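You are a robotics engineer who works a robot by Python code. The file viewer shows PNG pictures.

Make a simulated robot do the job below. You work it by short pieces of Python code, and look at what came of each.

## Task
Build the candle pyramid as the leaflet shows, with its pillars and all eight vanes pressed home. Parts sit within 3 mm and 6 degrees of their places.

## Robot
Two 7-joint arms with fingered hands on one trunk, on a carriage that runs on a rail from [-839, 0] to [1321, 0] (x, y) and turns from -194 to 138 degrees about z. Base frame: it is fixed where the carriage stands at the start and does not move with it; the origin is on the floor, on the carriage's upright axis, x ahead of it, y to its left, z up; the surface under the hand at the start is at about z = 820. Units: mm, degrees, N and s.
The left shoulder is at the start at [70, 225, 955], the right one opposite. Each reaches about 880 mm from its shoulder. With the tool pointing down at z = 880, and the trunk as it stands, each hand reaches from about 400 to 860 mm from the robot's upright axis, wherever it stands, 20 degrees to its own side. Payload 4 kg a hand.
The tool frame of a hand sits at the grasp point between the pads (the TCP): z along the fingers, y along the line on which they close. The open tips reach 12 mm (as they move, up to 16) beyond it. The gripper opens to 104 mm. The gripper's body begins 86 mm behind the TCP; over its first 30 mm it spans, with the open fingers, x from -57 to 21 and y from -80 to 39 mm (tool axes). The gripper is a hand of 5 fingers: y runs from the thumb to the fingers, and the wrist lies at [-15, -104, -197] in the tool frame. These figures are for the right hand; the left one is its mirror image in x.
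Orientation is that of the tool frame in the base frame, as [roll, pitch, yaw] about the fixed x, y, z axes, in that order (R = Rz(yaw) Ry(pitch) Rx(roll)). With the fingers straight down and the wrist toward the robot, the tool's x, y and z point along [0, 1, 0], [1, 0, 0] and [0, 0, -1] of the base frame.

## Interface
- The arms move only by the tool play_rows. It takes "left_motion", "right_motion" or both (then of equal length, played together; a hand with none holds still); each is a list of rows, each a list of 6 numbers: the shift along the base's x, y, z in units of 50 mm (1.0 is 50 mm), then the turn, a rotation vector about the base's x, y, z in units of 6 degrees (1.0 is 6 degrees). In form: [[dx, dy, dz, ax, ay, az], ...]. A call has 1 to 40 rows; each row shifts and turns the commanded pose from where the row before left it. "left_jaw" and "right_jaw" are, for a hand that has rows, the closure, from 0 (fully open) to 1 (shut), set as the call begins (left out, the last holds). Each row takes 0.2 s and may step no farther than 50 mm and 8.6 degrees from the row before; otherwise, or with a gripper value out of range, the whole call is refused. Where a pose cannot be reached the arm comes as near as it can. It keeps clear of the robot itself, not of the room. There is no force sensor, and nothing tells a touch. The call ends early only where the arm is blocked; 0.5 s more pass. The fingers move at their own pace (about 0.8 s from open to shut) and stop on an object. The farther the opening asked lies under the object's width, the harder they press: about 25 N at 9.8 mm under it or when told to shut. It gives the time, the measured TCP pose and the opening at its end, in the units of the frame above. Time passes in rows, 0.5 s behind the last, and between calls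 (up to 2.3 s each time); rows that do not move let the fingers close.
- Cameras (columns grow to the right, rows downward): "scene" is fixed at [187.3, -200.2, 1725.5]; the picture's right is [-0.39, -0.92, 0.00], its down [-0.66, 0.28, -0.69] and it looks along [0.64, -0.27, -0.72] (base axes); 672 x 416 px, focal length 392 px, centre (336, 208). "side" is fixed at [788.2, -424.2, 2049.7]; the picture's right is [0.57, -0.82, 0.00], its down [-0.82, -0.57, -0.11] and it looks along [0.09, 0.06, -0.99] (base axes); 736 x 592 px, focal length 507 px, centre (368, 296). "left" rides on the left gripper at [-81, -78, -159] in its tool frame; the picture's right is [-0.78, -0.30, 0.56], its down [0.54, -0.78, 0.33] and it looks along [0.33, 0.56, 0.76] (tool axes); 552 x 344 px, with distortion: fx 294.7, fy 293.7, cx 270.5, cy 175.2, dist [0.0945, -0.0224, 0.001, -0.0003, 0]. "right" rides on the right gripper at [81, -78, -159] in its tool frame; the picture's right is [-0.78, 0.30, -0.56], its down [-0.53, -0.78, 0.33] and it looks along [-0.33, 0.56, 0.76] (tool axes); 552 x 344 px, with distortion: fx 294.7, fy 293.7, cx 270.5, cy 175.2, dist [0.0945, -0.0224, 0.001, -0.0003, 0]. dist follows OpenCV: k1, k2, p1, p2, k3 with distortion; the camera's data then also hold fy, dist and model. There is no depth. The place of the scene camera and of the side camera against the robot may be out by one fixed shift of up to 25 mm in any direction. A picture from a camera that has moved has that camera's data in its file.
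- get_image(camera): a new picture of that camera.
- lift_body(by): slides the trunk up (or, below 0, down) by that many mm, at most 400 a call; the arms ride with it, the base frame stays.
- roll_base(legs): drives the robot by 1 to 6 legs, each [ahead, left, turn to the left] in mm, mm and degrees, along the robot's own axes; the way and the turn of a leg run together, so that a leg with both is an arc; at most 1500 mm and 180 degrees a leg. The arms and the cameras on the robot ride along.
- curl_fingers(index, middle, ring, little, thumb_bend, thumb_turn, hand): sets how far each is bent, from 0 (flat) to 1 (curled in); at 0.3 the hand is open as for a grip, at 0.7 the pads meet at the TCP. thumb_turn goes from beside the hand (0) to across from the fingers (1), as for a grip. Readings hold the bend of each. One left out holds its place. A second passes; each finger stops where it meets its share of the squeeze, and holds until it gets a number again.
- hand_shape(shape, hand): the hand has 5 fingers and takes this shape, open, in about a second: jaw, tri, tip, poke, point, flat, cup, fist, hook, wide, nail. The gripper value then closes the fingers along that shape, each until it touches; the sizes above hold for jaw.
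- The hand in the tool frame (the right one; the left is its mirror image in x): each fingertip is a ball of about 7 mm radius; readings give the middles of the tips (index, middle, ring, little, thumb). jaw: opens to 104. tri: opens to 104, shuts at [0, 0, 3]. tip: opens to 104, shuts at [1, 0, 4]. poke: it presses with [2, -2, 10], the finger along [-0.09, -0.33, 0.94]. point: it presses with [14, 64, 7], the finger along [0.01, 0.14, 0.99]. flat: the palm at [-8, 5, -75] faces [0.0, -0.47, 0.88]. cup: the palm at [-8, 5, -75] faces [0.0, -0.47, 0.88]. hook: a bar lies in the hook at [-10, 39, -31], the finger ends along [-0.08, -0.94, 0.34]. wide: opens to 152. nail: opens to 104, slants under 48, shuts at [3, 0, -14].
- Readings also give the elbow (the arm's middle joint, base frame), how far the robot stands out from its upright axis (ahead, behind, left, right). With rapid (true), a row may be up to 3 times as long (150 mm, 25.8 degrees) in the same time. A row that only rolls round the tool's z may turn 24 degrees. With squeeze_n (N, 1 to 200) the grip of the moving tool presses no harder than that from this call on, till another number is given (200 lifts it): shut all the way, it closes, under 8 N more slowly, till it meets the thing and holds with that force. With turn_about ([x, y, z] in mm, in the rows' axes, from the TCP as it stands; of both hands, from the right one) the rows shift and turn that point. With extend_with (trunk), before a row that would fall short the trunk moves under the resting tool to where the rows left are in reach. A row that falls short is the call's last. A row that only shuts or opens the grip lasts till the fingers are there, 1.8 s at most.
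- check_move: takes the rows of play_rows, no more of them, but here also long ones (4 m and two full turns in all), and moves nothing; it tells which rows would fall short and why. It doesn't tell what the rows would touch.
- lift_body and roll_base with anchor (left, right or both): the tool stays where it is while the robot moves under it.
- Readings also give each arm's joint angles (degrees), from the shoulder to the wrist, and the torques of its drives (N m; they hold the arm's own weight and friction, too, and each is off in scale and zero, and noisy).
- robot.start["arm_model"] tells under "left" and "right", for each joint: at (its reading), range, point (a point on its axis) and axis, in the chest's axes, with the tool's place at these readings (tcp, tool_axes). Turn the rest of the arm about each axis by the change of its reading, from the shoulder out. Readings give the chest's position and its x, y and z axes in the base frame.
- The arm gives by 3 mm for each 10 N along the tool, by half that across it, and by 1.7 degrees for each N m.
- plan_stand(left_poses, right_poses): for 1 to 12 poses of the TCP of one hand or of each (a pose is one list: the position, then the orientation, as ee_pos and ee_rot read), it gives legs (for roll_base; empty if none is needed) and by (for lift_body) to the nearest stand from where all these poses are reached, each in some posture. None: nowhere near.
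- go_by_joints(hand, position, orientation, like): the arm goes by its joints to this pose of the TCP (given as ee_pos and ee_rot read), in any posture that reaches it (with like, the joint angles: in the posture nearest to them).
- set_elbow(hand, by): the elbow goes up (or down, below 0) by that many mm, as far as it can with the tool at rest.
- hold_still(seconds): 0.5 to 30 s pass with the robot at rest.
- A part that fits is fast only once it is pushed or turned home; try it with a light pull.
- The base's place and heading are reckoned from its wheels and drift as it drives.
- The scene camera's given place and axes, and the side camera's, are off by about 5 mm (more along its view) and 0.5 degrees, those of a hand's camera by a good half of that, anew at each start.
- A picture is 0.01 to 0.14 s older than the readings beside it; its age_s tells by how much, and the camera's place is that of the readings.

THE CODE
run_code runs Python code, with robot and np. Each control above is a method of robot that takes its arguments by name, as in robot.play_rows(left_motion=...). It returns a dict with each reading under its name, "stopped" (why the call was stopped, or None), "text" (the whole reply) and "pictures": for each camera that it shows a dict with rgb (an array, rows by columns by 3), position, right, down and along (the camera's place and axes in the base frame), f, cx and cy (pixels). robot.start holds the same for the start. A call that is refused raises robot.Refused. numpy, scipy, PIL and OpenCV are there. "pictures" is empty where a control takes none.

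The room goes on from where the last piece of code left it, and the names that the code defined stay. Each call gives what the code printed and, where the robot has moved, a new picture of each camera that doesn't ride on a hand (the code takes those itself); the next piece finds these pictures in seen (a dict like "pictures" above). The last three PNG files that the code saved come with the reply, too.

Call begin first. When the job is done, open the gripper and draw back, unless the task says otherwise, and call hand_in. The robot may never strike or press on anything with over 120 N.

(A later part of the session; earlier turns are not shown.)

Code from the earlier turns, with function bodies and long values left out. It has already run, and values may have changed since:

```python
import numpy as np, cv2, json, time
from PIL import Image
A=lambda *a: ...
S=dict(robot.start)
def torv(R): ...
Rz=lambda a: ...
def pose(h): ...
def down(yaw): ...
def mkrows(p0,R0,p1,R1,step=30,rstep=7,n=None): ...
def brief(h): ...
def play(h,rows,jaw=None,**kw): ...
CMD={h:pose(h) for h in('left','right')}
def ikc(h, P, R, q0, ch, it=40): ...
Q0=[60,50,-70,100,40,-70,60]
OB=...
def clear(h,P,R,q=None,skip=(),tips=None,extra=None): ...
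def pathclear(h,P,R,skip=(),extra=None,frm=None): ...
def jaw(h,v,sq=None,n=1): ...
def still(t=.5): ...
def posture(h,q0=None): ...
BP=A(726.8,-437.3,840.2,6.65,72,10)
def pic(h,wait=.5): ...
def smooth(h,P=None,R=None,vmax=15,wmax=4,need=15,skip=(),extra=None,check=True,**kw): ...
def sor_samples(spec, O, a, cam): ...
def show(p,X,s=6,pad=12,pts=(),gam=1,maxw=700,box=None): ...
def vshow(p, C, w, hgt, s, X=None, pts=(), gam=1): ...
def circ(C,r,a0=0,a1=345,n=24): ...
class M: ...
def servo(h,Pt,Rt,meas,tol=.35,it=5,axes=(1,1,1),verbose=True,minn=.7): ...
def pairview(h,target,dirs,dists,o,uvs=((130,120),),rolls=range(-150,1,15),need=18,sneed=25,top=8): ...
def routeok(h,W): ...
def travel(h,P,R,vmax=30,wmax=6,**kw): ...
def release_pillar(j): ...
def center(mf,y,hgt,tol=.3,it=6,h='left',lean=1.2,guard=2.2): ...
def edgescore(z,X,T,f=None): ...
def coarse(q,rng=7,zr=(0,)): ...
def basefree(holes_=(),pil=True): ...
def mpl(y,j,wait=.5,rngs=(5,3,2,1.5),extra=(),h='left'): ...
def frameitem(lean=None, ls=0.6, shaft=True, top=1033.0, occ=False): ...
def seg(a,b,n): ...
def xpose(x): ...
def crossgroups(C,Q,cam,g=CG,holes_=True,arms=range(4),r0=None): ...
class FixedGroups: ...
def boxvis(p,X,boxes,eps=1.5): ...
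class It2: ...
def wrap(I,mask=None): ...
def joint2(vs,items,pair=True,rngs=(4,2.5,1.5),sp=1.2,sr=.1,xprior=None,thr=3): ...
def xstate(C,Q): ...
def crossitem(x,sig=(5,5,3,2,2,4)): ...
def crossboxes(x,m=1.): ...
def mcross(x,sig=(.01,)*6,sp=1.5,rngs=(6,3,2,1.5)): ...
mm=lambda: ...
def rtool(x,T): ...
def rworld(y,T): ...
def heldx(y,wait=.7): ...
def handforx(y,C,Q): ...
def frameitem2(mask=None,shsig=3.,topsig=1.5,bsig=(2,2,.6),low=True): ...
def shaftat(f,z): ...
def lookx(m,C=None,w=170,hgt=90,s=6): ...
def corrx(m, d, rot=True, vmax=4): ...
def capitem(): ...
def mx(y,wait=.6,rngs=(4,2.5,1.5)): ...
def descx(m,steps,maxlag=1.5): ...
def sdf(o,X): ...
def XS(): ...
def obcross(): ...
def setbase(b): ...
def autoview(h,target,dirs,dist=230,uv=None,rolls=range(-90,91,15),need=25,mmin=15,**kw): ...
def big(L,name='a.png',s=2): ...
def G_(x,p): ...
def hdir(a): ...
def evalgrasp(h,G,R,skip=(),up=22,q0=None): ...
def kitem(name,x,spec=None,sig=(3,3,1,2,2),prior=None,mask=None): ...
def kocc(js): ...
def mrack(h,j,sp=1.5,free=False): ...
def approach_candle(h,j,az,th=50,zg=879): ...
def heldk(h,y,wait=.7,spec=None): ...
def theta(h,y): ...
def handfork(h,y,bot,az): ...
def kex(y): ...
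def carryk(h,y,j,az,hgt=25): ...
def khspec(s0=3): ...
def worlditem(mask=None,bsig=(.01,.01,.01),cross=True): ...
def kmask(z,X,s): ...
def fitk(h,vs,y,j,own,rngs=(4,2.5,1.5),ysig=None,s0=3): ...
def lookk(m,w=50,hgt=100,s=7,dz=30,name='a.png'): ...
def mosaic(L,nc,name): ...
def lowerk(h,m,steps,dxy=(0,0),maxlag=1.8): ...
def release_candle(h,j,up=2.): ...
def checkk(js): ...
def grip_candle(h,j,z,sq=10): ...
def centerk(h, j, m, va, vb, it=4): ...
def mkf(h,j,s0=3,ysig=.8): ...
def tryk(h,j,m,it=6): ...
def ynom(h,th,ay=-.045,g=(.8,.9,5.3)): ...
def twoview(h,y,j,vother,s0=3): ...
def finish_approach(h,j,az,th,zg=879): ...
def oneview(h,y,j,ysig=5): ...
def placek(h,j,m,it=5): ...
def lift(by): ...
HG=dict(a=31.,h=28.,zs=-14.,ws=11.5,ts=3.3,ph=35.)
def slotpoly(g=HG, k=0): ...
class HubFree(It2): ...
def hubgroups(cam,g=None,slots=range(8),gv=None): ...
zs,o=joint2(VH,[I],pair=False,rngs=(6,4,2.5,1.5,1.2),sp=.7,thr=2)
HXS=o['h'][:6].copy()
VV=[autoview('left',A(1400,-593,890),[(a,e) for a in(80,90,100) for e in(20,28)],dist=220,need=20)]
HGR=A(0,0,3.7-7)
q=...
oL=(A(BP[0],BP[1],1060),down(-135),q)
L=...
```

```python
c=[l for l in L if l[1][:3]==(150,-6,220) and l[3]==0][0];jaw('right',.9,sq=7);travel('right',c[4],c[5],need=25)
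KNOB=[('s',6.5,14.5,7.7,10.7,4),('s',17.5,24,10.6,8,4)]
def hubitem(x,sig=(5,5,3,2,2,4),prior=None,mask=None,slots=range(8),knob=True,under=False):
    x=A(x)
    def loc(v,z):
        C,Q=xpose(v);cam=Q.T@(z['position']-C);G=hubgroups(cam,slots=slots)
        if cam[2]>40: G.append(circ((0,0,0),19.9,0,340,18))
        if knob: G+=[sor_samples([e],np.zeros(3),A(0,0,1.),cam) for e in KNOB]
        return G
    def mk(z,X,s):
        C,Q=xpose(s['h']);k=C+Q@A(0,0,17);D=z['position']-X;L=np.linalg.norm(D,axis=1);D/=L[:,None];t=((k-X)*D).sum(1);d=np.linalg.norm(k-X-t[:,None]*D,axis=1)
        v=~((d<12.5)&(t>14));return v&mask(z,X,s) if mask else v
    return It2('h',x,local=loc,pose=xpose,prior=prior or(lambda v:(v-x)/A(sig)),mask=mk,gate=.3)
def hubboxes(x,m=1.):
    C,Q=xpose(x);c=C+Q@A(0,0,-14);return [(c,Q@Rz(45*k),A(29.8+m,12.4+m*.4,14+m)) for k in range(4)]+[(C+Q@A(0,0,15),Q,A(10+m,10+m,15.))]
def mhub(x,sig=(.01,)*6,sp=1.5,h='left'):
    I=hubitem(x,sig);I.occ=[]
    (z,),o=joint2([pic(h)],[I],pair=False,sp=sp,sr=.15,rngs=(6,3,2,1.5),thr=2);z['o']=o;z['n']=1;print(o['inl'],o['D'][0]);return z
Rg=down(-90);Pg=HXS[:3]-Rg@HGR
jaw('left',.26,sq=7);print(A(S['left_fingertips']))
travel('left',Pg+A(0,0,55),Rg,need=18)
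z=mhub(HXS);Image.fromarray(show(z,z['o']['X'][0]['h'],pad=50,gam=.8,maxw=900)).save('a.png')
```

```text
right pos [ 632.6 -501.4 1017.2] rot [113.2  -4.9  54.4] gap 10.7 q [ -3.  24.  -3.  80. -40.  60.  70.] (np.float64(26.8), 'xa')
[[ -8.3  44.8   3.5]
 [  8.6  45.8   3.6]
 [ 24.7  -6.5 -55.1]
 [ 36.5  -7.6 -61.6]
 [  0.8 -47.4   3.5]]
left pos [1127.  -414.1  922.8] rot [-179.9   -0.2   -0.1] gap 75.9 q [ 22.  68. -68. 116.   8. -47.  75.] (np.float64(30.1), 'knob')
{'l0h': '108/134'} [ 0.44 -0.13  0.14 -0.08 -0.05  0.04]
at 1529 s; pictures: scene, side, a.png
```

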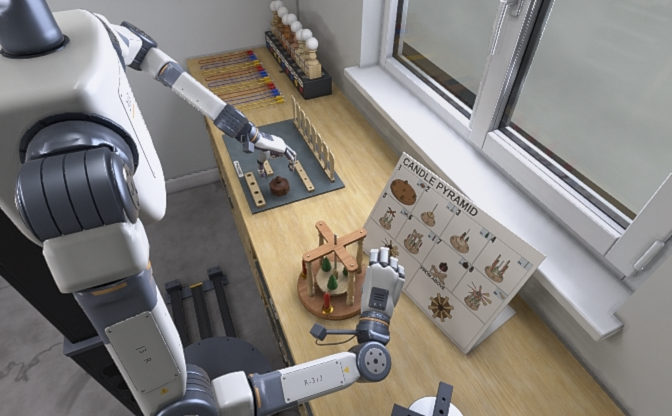

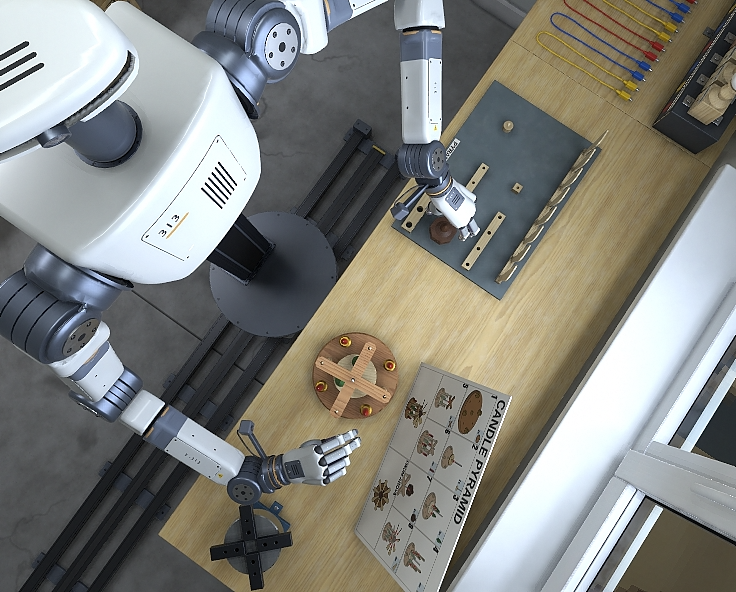

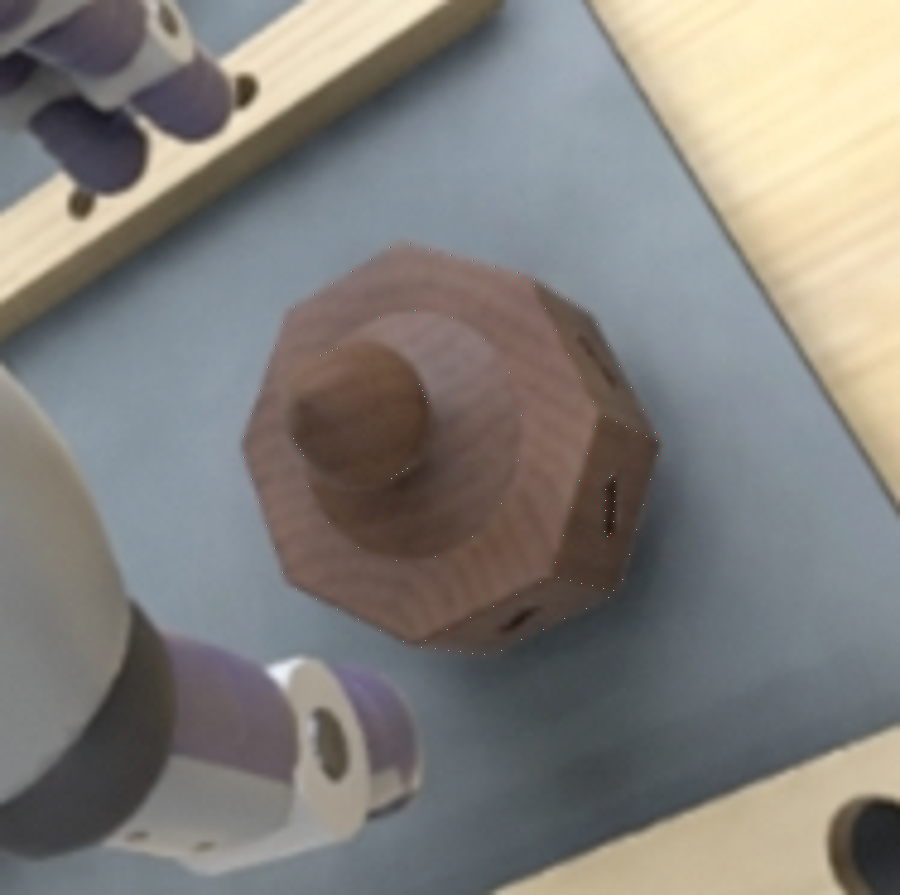

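```python
mm=lambda:mhub(HXS)
print(pathclear('left',Pg,Rg,skip=('hub','knob')))
smooth('left',Pg+A(0,0,22),check=False,vmax=10);z=servo('left',Pg+A(0,0,22),Rg,mm,tol=.8,it=3)
smooth('left',CMD['left'][0]+A(0,0,-22),check=False,vmax=6);z=servo('left',Pg,Rg,mm,tol=.6,it=3)
YH0=Rg.T.copy()
def heldh(y,wait=.7):
    q=pic('left',wait);I=hubitem(rworld(y,q['T']),(3,3,3,3,3,4));I.occ=[]
    (z,),o=joint2([q],[I],pair=False,sp=.001,sr=.0001,rngs=(6,3,2,1.5),thr=2);y=rtool(o['h'],z['T'])
    print(round(S['time'],1),y[0],torv(y[1]@YH0.T),o['inl'],'gap',S['left_finger_gap'],q['tips'][[0,1,4]].ravel());z['o']=o;return y,z
yh=rtool(HXS,z['T'])
jaw('left',.37,sq=7);jaw('left',1,sq=7);still(.5);yh,z=heldh(yh)
jaw('left',1,sq=12);yh,z=heldh(yh,1)
smooth('left',CMD['left'][0]+A(0,0,5),check=False,vmax=2);yh,z=heldh(yh)
smooth('left',CMD['left'][0]+A(0,0,30),check=False,vmax=4)
for k in range(2): yh,z=heldh(yh,1)
Image.fromarray(show(z,z['o']['X'][0]['h'],pad=70,gam=.8,maxw=900)).save('a.png')
```

```text
((np.float64(15.6), 'krack'), np.float64(400.8))
{'l0h': '97/132'} [ 0.43  0.66  0.71 -0.1  -0.02  0.04]
servo 0 [-0.59 -0.01 -1.4 ] [-0.05  0.18  0.08] 1
{'l0h': '98/131'} [ 0.65  0.15  1.31 -0.09 -0.02  0.01]
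servo 1 [-0.63 -0.04  0.56] [-0.07  0.14  0.11] 1
{'l0h': '96/131'} [ 0.61  0.35  0.78 -0.14 -0.07  0.05]
servo 2 [ 0.29 -0.47 -0.4 ] [-0.02  0.15  0.12] 1
{'l0h': '80/116'} [-0.43  0.73  0.76 -0.14 -0.02 -0.06]
servo 0 [-0.24 -0.22 -0.46] [0.01 0.13 0.19] 1
1538.4 [-0.9  -0.45 -3.65] [ 0.4   0.17 -1.38] {'l0h': '77/108'} gap 55.8 [ -8.8  34.6   4.3   9.2  34.8   4.    0.3 -35.8   3.3]
1540.1 [-0.69 -0.49 -3.55] [ 0.31 -0.5  -1.39] {'l0h': '75/106'} gap 54.0 [ -8.8  34.6   4.3   8.4  34.9   4.1   1.  -34.8   2.4]
1541.9 [-0.57 -0.43 -3.39] [ 0.17 -1.05 -1.65] {'l0h': '77/106'} gap 54.0 [ -8.8  34.6   4.3   8.4  34.9   4.1   1.  -34.8   2.4]
1545.6 [-0.36 -0.2  -2.94] [-0.51 -1.47 -1.54] {'l0h': '73/107'} gap 54.0 [ -8.8  34.6   4.3   8.4  34.9   4.1   1.  -34.8   2.4]
1546.6 [-0.4  -0.22 -3.04] [-0.42 -1.42 -1.4 ] {'l0h': '73/107'} gap 54.0 [ -8.8  34.6   4.3   8.4  34.9   4.1   1.  -34.8   2.4]
at 1547 s; pictures: scene, side, a.png
```

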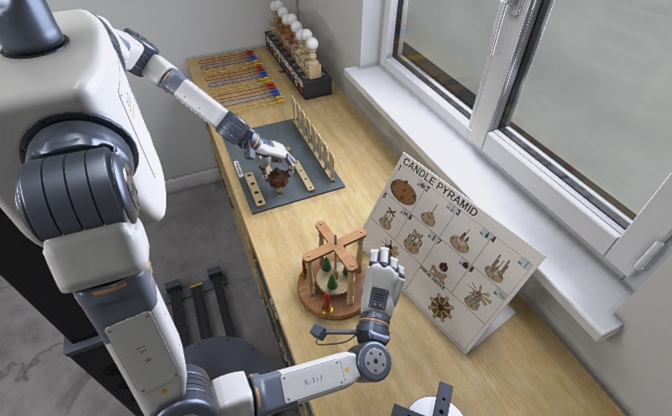

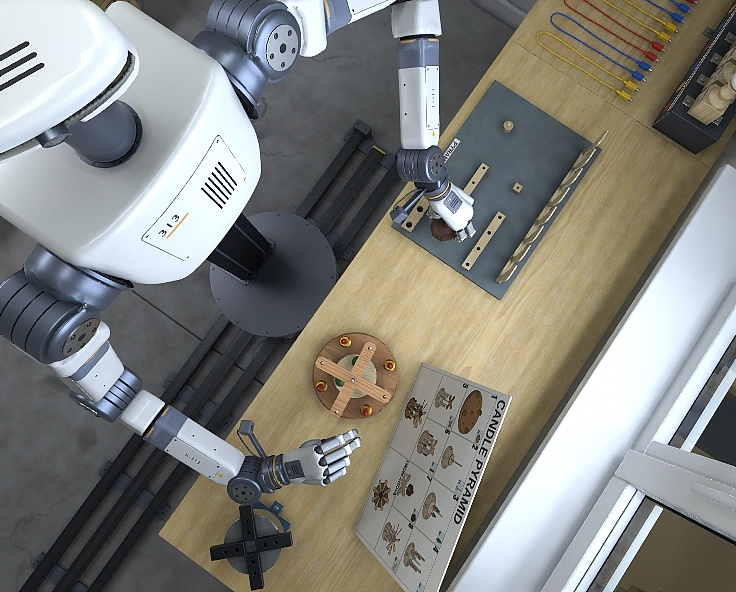

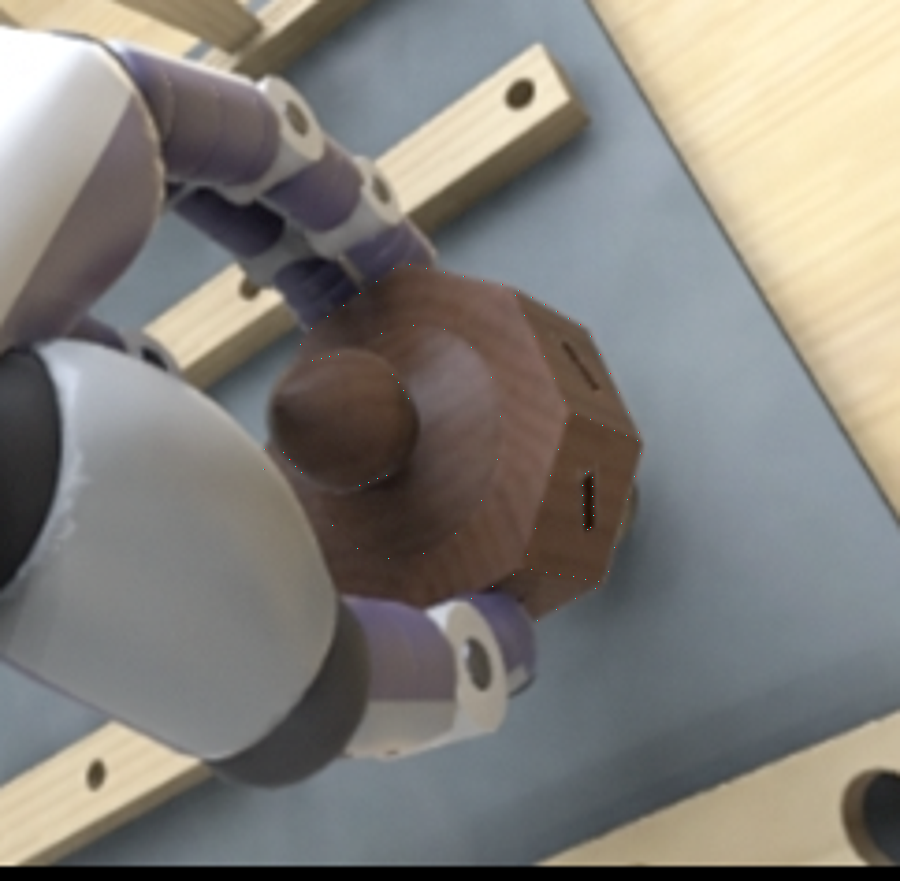

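```python
OB.pop('hub');OB.pop('knob');OB['hstand']=('c',1127,-414,16,865)
HEX=np.array([np.r_[yh[0]+A(0,0,14),36]])
p=CMD['left'][0];smooth('left',A(p[0],p[1]-20,1010),vmax=14,check=False)
P,R=handforx(yh,A(BP[0],BP[1],1103),Rz(-45))
travel('left',P+A(60,0,40),R,vmax=20,wmax=3.5,need=35,extra=HEX);smooth('left',P,R,vmax=10,need=15,extra=HEX)
yh,z=heldh(yh);q=pic('right',0);big([z,q])
mosaic([vshow(q,A(BP[0],BP[1],1065),110,130,8,gam=.7)],1,'b.png')
```

```text
left pos [ 785.5 -442.2 1142.4] rot [-179.7   -1.1  -46.2] gap 53.7 q [ 59.  24. -70. 120.  44. -80.  38.] (np.float64(97.5), 'shaft')
1559.0 [-0.08 -0.18 -3.24] [ 1.06 -0.9  -0.67] {'l0h': '72/105'} gap 53.8 [ -9.3  34.7   5.9   7.5  34.7   3.9  -0.3 -34.5   3.2]
at 1559 s; pictures: scene, side, a.png, b.png
```

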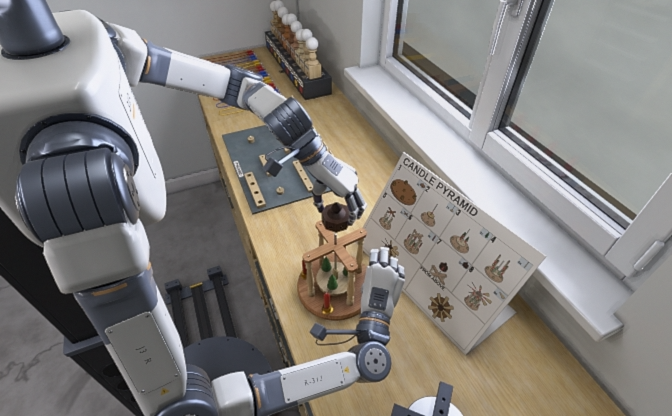

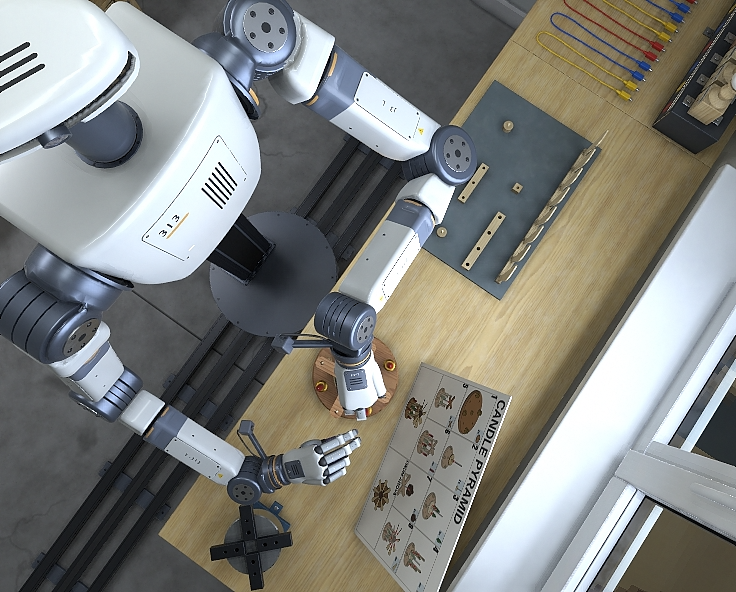

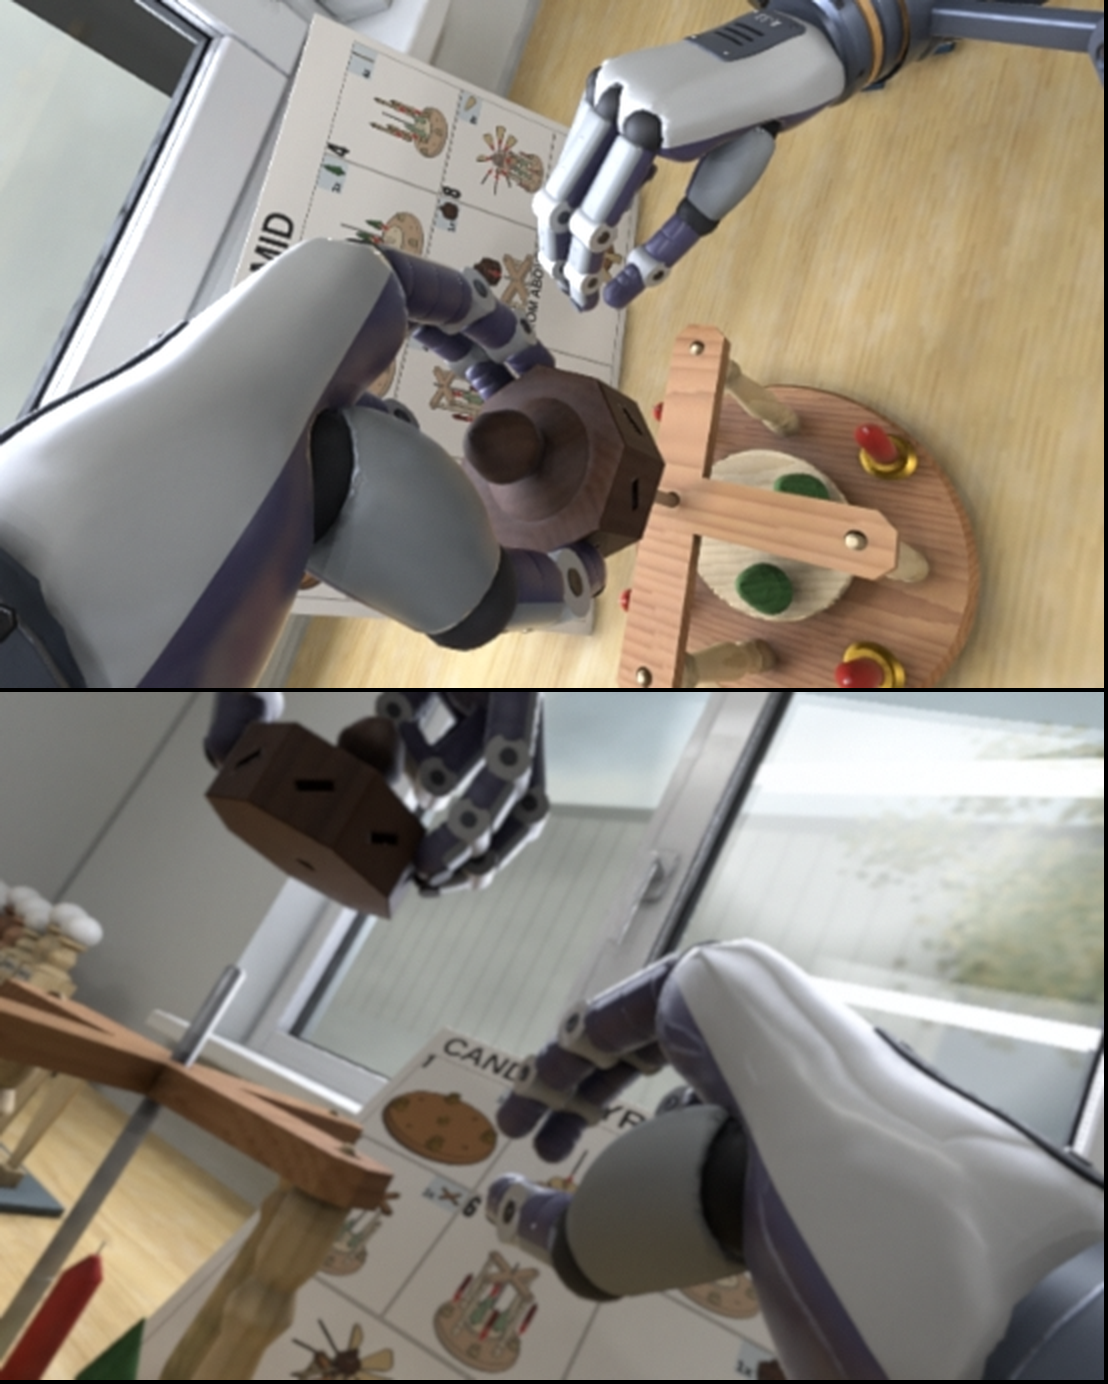

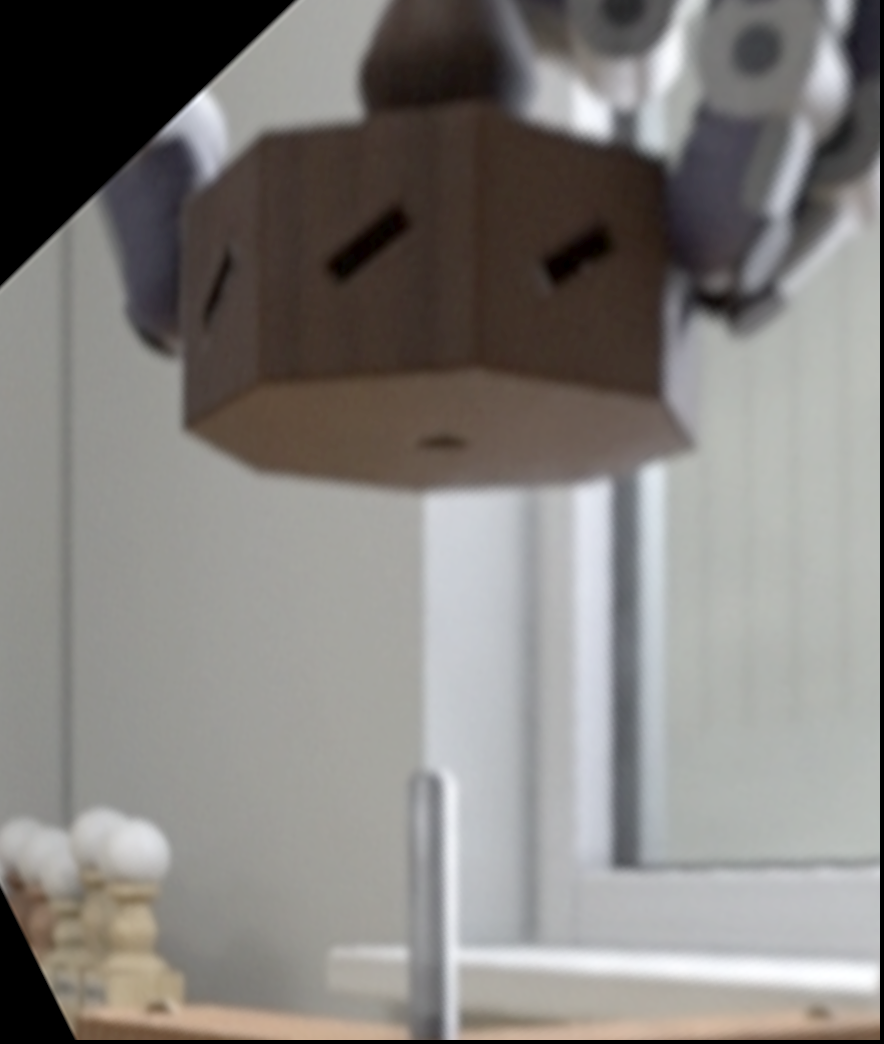

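```python
def shaftitem(x0,sig=.5,topsig=.3):
    x0=A(x0)   # tip x,y,z
    def G(x,p):
        O=A(BP[0],BP[1],842.);a=x-O;T=np.linalg.norm(a);a=a/T;cam=p['position']
        g=[sor_samples([e],O,a,cam) for e in(('s',162,T-2.5,3,3,10),)]
        if p['cam']=='right' or cam[2]<1100: g.append(sor_samples([('s',100,145,3,3,10)],O,a,cam))
        if abs(cam[2]-x[2])<60: d=cam-O;u=np.cross(d,a);u/=np.linalg.norm(u);g.append(seg(x-u*1.2,x+u*1.2,3))
        return g
    return It2('s',x0,G,prior=lambda x:(x-x0)/A(sig,sig,topsig),sig=.4,mask=lambda z,X,s:(boxvis(z,X,hubboxes(s['h']),.5) if 'h' in s else True)&boxvis(z,X,crossboxes(XS(),1),4))
hmask=lambda z,X,s:boxvis(z,X,hubboxes(s['h'],1.5),.5)
def mh(y,wait=.6,rngs=(4,2.5,1.5),ssig=.05,bsig=(.01,.01,.01)):
    still(wait);vs=[pic(c,0) for c in('right','left')];x0=rworld(y,vs[1]['T'])
    I=hubitem(x0,(3,3,3,2,2,2));I.occ=[]
    vs,o=joint2(vs,[worlditem(hmask,bsig),shaftitem(STIP,ssig),I],rngs=rngs,sp=1.5,sr=.15,thr=2)
    m=M();m.x=o['h'];m.vs=vs;m.o=o;m.T=vs[1]['T'];m.y=rtool(m.x,m.T);C,Q=xpose(m.x);m.bot=C+Q@A(0,0,-27.9);m.e=m.bot-o['s']
    print('e',m.e,'tilt',m.x[3:5],'yaw %.1f'%m.x[5],'tip',o['s']-np.r_[o['w'][:2],0],'w',o['w'],list(o['inl'].values()),'y',m.y[0],torv(m.y[1]@YH0.T));return m
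STIP=A(BP[0]+.2,BP[1]+.3,1034.8)
m=mh(yh,bsig=(2,2,1),ssig=.6,rngs=(5,3,2,1.5));print(m.o['D']);lookx(m,A(BP[0],BP[1],1040),170,130,5)
```

```text
e [ 0.16 -1.55 41.13] tilt [-0.34 -1.23] yaw -44.9 tip [   0.32   -0.33 1034.48] w [ 724.52 -440.64    7.04] ['104/138', '171/234', '31/41', '5/6', '111/151', '63/103'] y [-1.    0.05 -2.49] [ 0.36  0.28 -1.42]
[[ 1.25 -1.66  1.01  0.05  0.03  0.03]
 [-0.3  -1.34  0.17  0.21  0.25 -0.08]]
at 1560 s; pictures: scene, side, a.png
```

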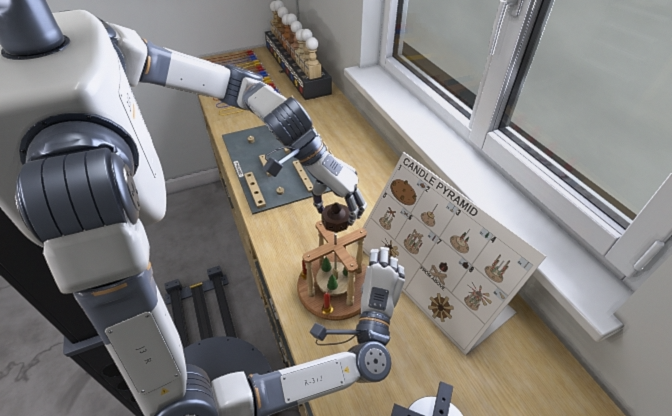

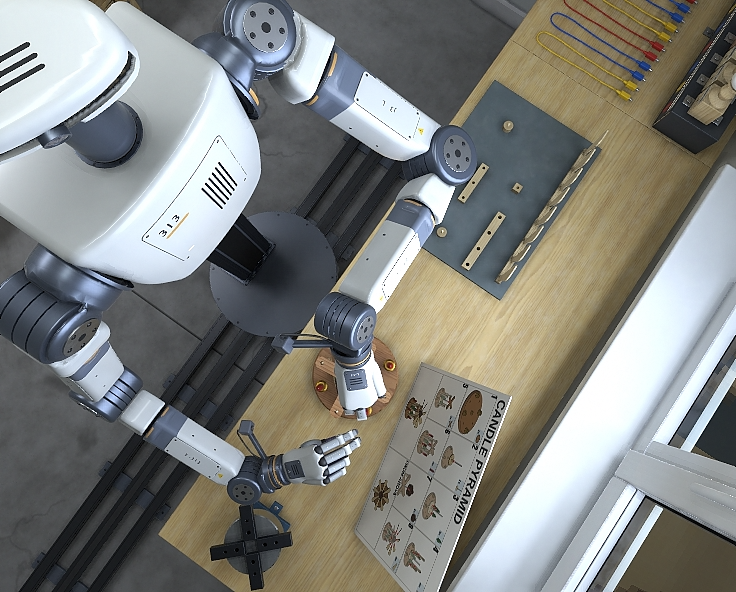

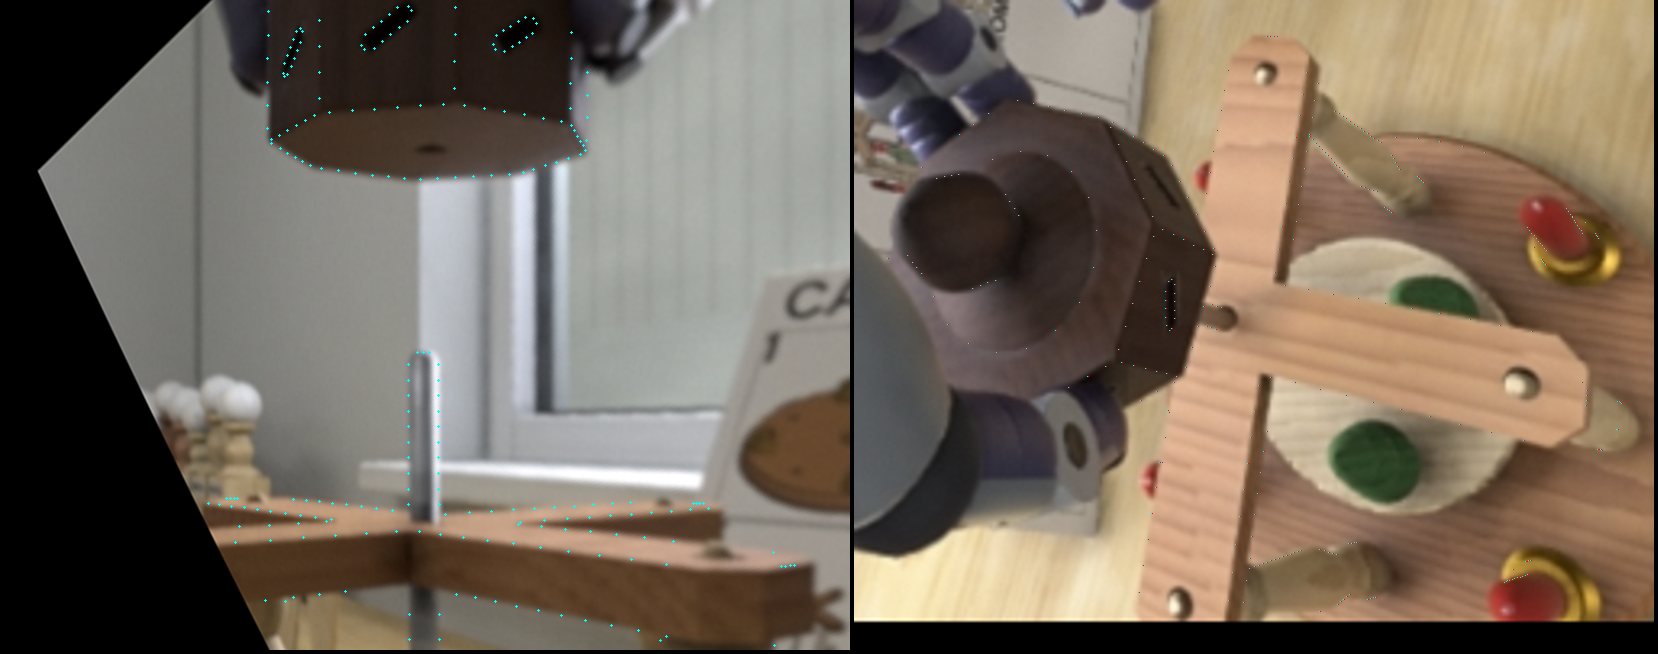

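```python
b=BP.copy();b[[0,1,3]]=m.o['w'];setbase(b);STIP=m.o['s'].copy()
def corrh(m,d,rot=True,vmax=5):
    C,Q=xpose(m.x);W=Rz(m.x[5])@Q.T if rot else np.eye(3);Pn=m.bot+d+W@(m.T[0]-m.bot);dd=Pn-m.T[0]
    if np.linalg.norm(dd)>4: smooth('left',CMD['left'][0]+dd,W@CMD['left'][1],vmax=vmax,check=False)
    else: p0,R0=CMD['left'];play('left',mkrows(p0,R0,p0+dd,W@R0,n=2))
corrh(m,-(m.e-A(0,0,8)));m=mh(m.y)
for k in range(6):
    e=m.e-A(0,0,2.)
    if np.linalg.norm(e[:2])<.4 and abs(e[2])<1 and np.linalg.norm(m.x[3:5])<1.2: break
    corrh(m,-e*(1 if np.linalg.norm(e)>1.5 else .7),rot=np.linalg.norm(m.x[3:5])>.8);m=mh(m.y)
lookx(m,A(BP[0],BP[1],1040),70,60,11)
```

```text
e [0.78 0.48 8.53] tilt [0.78 0.19] yaw -45.9 tip [   0.32   -0.35 1034.48] w [ 724.52 -440.64    7.04] ['104/138', '161/229', '27/38', '113/149', '65/103'] y [-0.09  0.17 -2.73] [ 0.5  -0.58 -0.38]
e [-0.57  0.05  2.17] tilt [0.1  0.03] yaw -45.7 tip [   0.32   -0.34 1034.2 ] w [ 724.52 -440.64    7.04] ['107/138', '146/221', '28/41', '108/150', '66/105'] y [-0.09  0.07 -2.92] [ 0.57 -0.66 -0.56]
e [-0.47 -0.04  1.88] tilt [0.09 0.02] yaw -45.8 tip [   0.32   -0.34 1034.48] w [ 724.52 -440.64    7.04] ['107/138', '151/222', '24/38', '109/150', '66/105'] y [-0.11  0.09 -2.92] [ 0.58 -0.65 -0.52]
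e [0.71 0.44 1.85] tilt [0.05 0.02] yaw -45.9 tip [   0.32   -0.35 1034.22] w [ 724.52 -440.64    7.04] ['103/138', '146/225', '28/41', '118/149', '64/104'] y [-0.06  0.16 -2.8 ] [ 0.53 -0.68 -0.4 ]
e [ 0.33 -0.55  1.82] tilt [0.04 0.03] yaw -45.8 tip [   0.32   -0.34 1034.18] w [ 724.52 -440.64    7.04] ['102/138', '147/223', '26/41', '110/150', '63/104'] y [-0.12  0.07 -2.93] [ 0.53 -0.65 -0.52]
e [ 0.29 -0.6   2.31] tilt [0.02 0.03] yaw -45.9 tip [   0.32   -0.35 1034.48] w [ 724.52 -440.64    7.04] ['104/138', '148/223', '28/38', '110/149', '63/103'] y [-0.07  0.17 -2.71] [ 0.53 -0.64 -0.44]
e [-0.35  0.75  2.07] tilt [0.03 0.02] yaw -45.9 tip [   0.32   -0.35 1034.48] w [ 724.52 -440.64    7.04] ['102/138', '153/225', '24/38', '115/150', '64/105'] y [-0.06  0.17 -2.76] [ 0.55 -0.69 -0.4 ]
at 1570 s; pictures: scene, side, a.png
```

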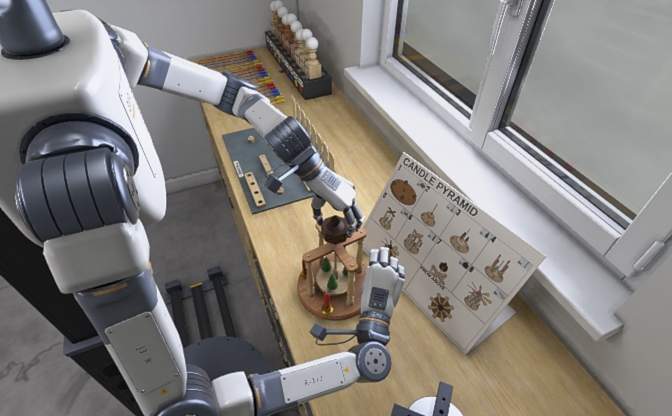

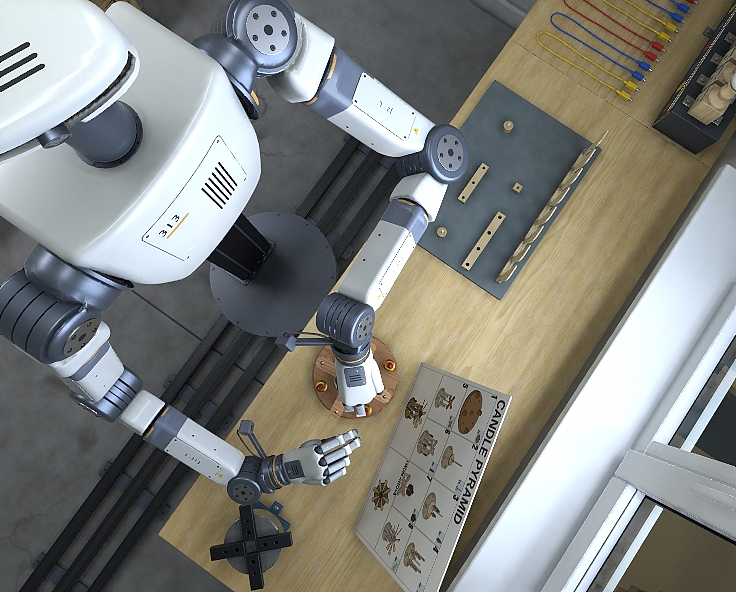

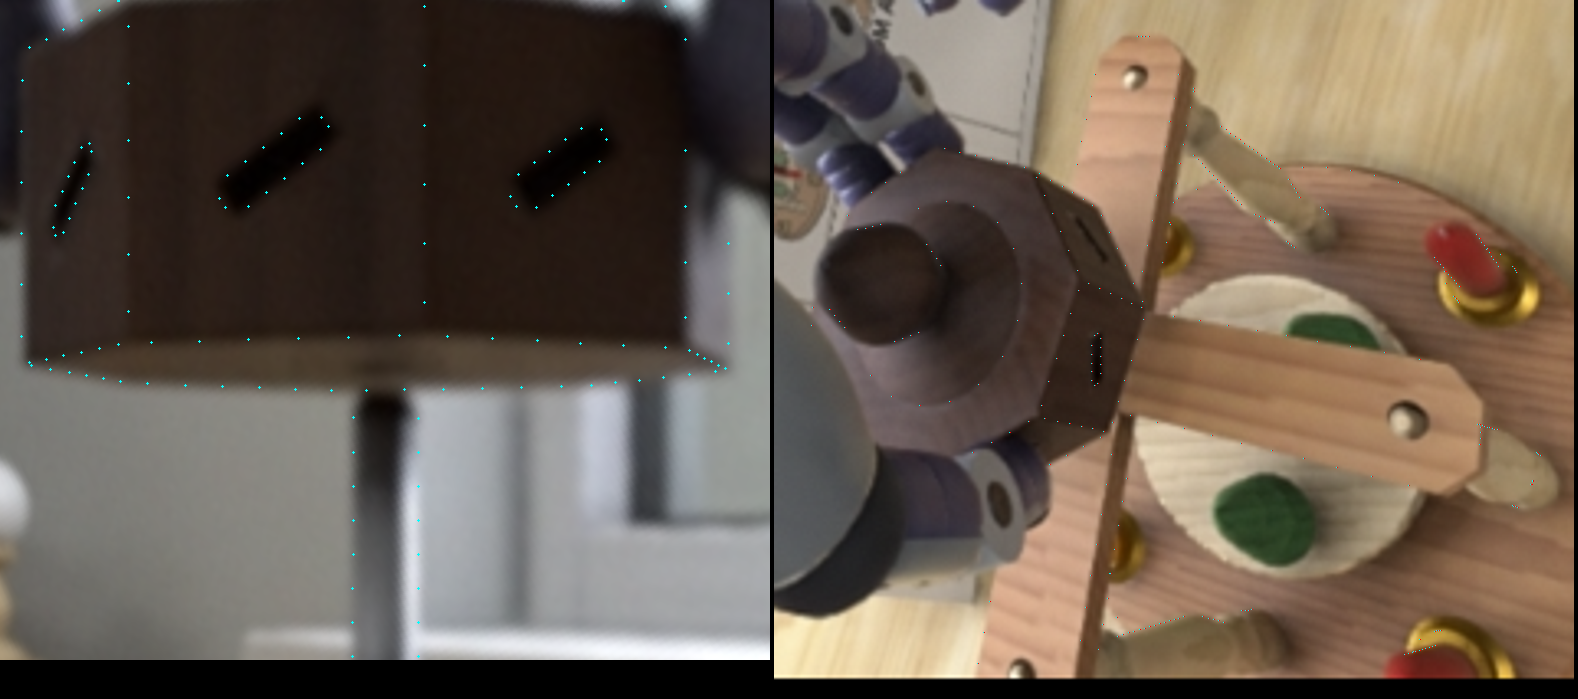

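```python
m=mh(m.y)
p0,R0=CMD['left']
play('left',mkrows(p0,R0,p0+A(-m.e[0]*.9,-m.e[1]*.9,-4),R0,n=3))
m=mh(m.y);lookx(m,A(STIP[0],STIP[1],1045))
```

```text
e [-0.28  0.68  2.09] tilt [0.01 0.03] yaw -45.9 tip [   0.32   -0.34 1034.48] w [ 724.52 -440.64    7.04] ['108/138', '152/224', '27/38', '109/150', '64/105'] y [-0.09  0.13 -2.84] [ 0.52 -0.65 -0.43]
e [-0.53  0.57 -2.24] tilt [-0.2   0.27] yaw -45.0 tip [   0.33   -0.32 1034.48] w [ 724.52 -440.64    7.04] ['103/138', '159/224', '25/36', '115/151', '59/103'] y [-0.41 -0.23 -2.95] [ 0.17 -0.64 -1.32]
at 1572 s; pictures: scene, side, a.png
```

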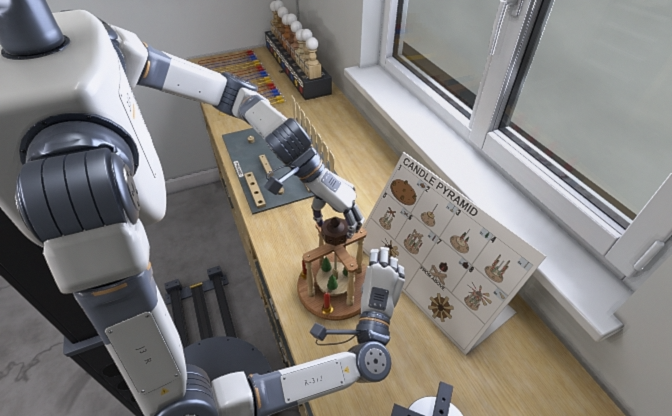

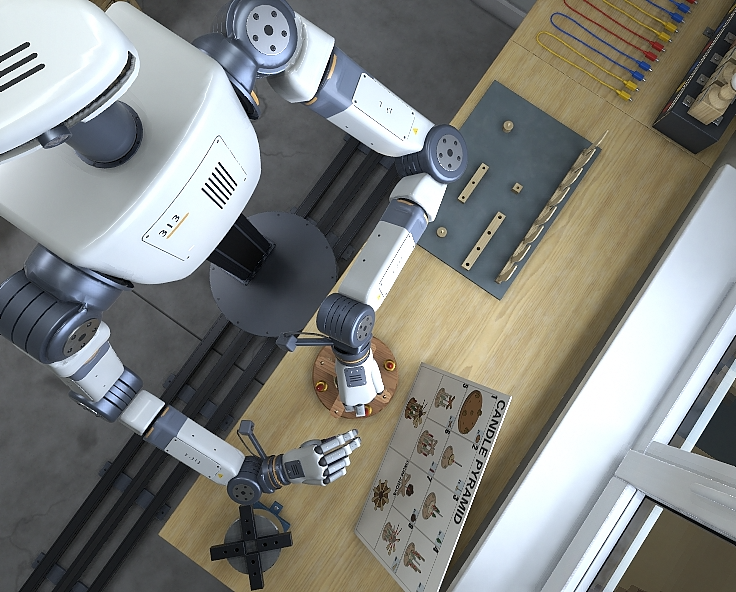

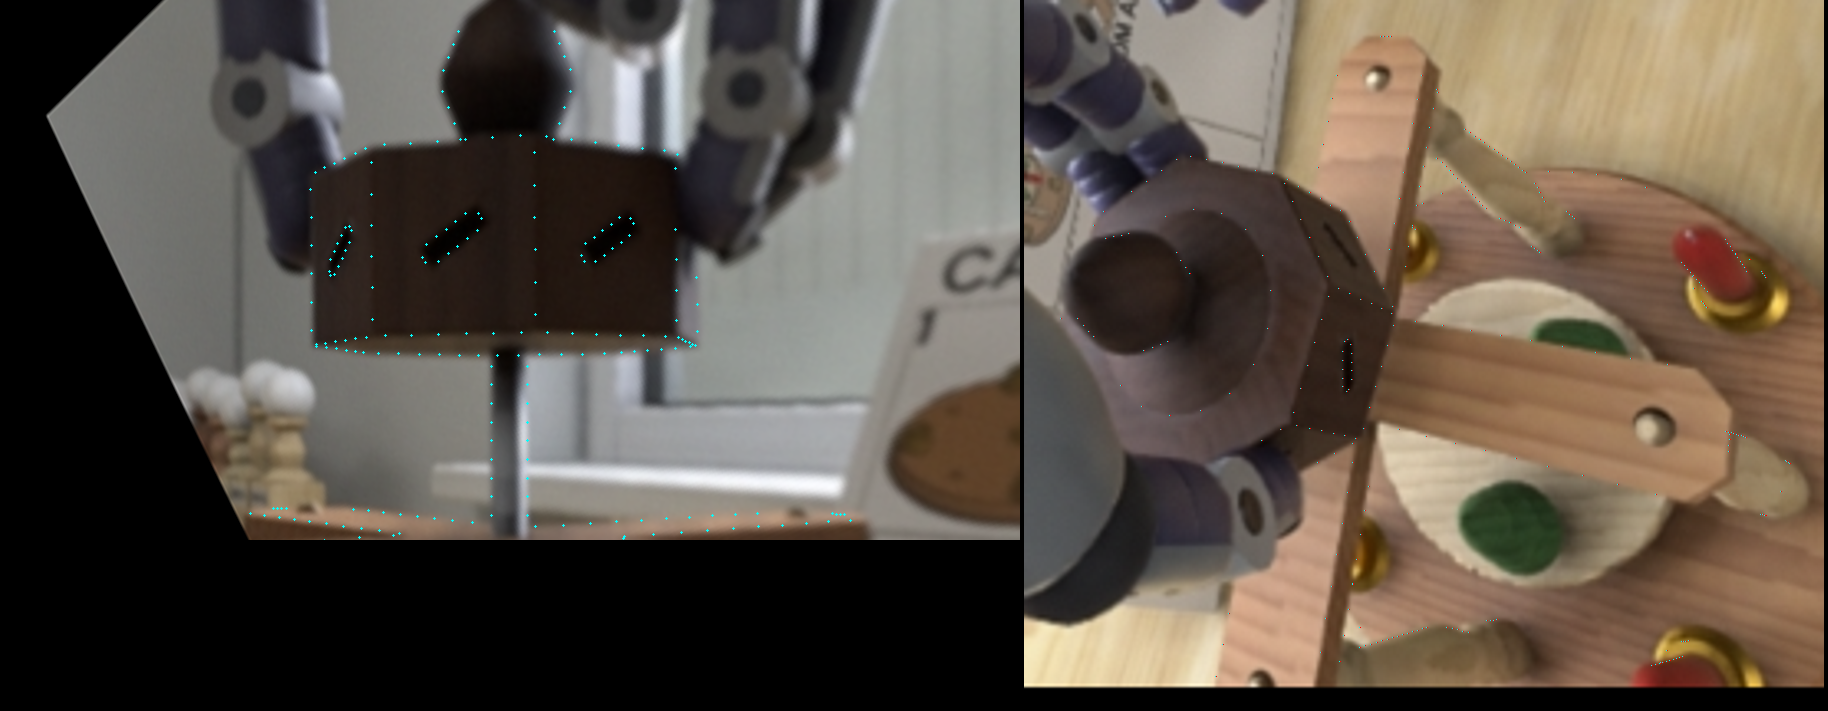

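```python
for i in range(6):
    e0=m.e[2];p0,R0=CMD['left']
    play('left',mkrows(p0,R0,p0+A(-m.e[0]*.3,-m.e[1]*.3,-3),R0,n=3))
    m=mh(m.y)
    print('step',m.e[2]-e0,'hand-cmd',pose('left')[0]-CMD['left'][0])
    if m.e[2]-e0>-1.7: break
lookx(m,A(STIP[0],STIP[1],1035))
```

```text
e [ 0.63  0.25 -4.85] tilt [-0.13  0.23] yaw -45.3 tip [   0.32   -0.34 1034.48] w [ 724.52 -440.64    7.04] ['108/138', '150/223', '20/34', '107/150', '59/103'] y [-0.32 -0.2  -2.78] [ 0.3  -0.72 -0.98]
step -2.611504255893351 hand-cmd [1.59 0.21 2.43]
e [ 0.54 -0.06 -8.84] tilt [0.25 0.51] yaw -46.1 tip [   0.31   -0.36 1034.48] w [ 724.52 -440.64    7.04] ['100/138', '150/227', '21/32', '92/124', '62/102'] y [-0.05 -0.06 -2.66] [ 0.34 -1.16 -0.24]
step -3.984443205579737 hand-cmd [-0.22  0.29  0.03]
e [ -0.15   0.21 -11.42] tilt [0.09 0.4 ] yaw -46.1 tip [   0.31   -0.36 1034.48] w [ 724.52 -440.64    7.04] ['100/137', '162/228', '18/30', '82/126', '58/102'] y [-0.14 -0.11 -2.8 ] [ 0.3  -0.92 -0.19]
step -2.5864354816930017 hand-cmd [ 0.04 -0.53  1.03]
e [ -0.94   0.21 -14.48] tilt [0.46 0.29] yaw -45.2 tip [   0.3    -0.38 1034.48] w [ 724.52 -440.63    7.04] ['107/138', '159/229', '8/28', '96/125', '59/102'] y [-0.75  0.36 -2.63] [ 0.62 -1.11 -1.06]
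step -3.058186102228092 hand-cmd [0.3  1.03 0.63]
e [ -0.46   0.05 -15.95] tilt [0.15 0.62] yaw -45.6 tip [   0.31   -0.36 1034.48] w [ 724.52 -440.64    7.04] ['108/138', '152/231', '10/28', '94/126', '63/106'] y [-0.14 -0.1  -3.01] [ 0.21 -1.16 -0.7 ]
step -1.4709323812013508 hand-cmd [ 0.31 -0.4   2.03]
at 1579 s; pictures: scene, side, a.png
```

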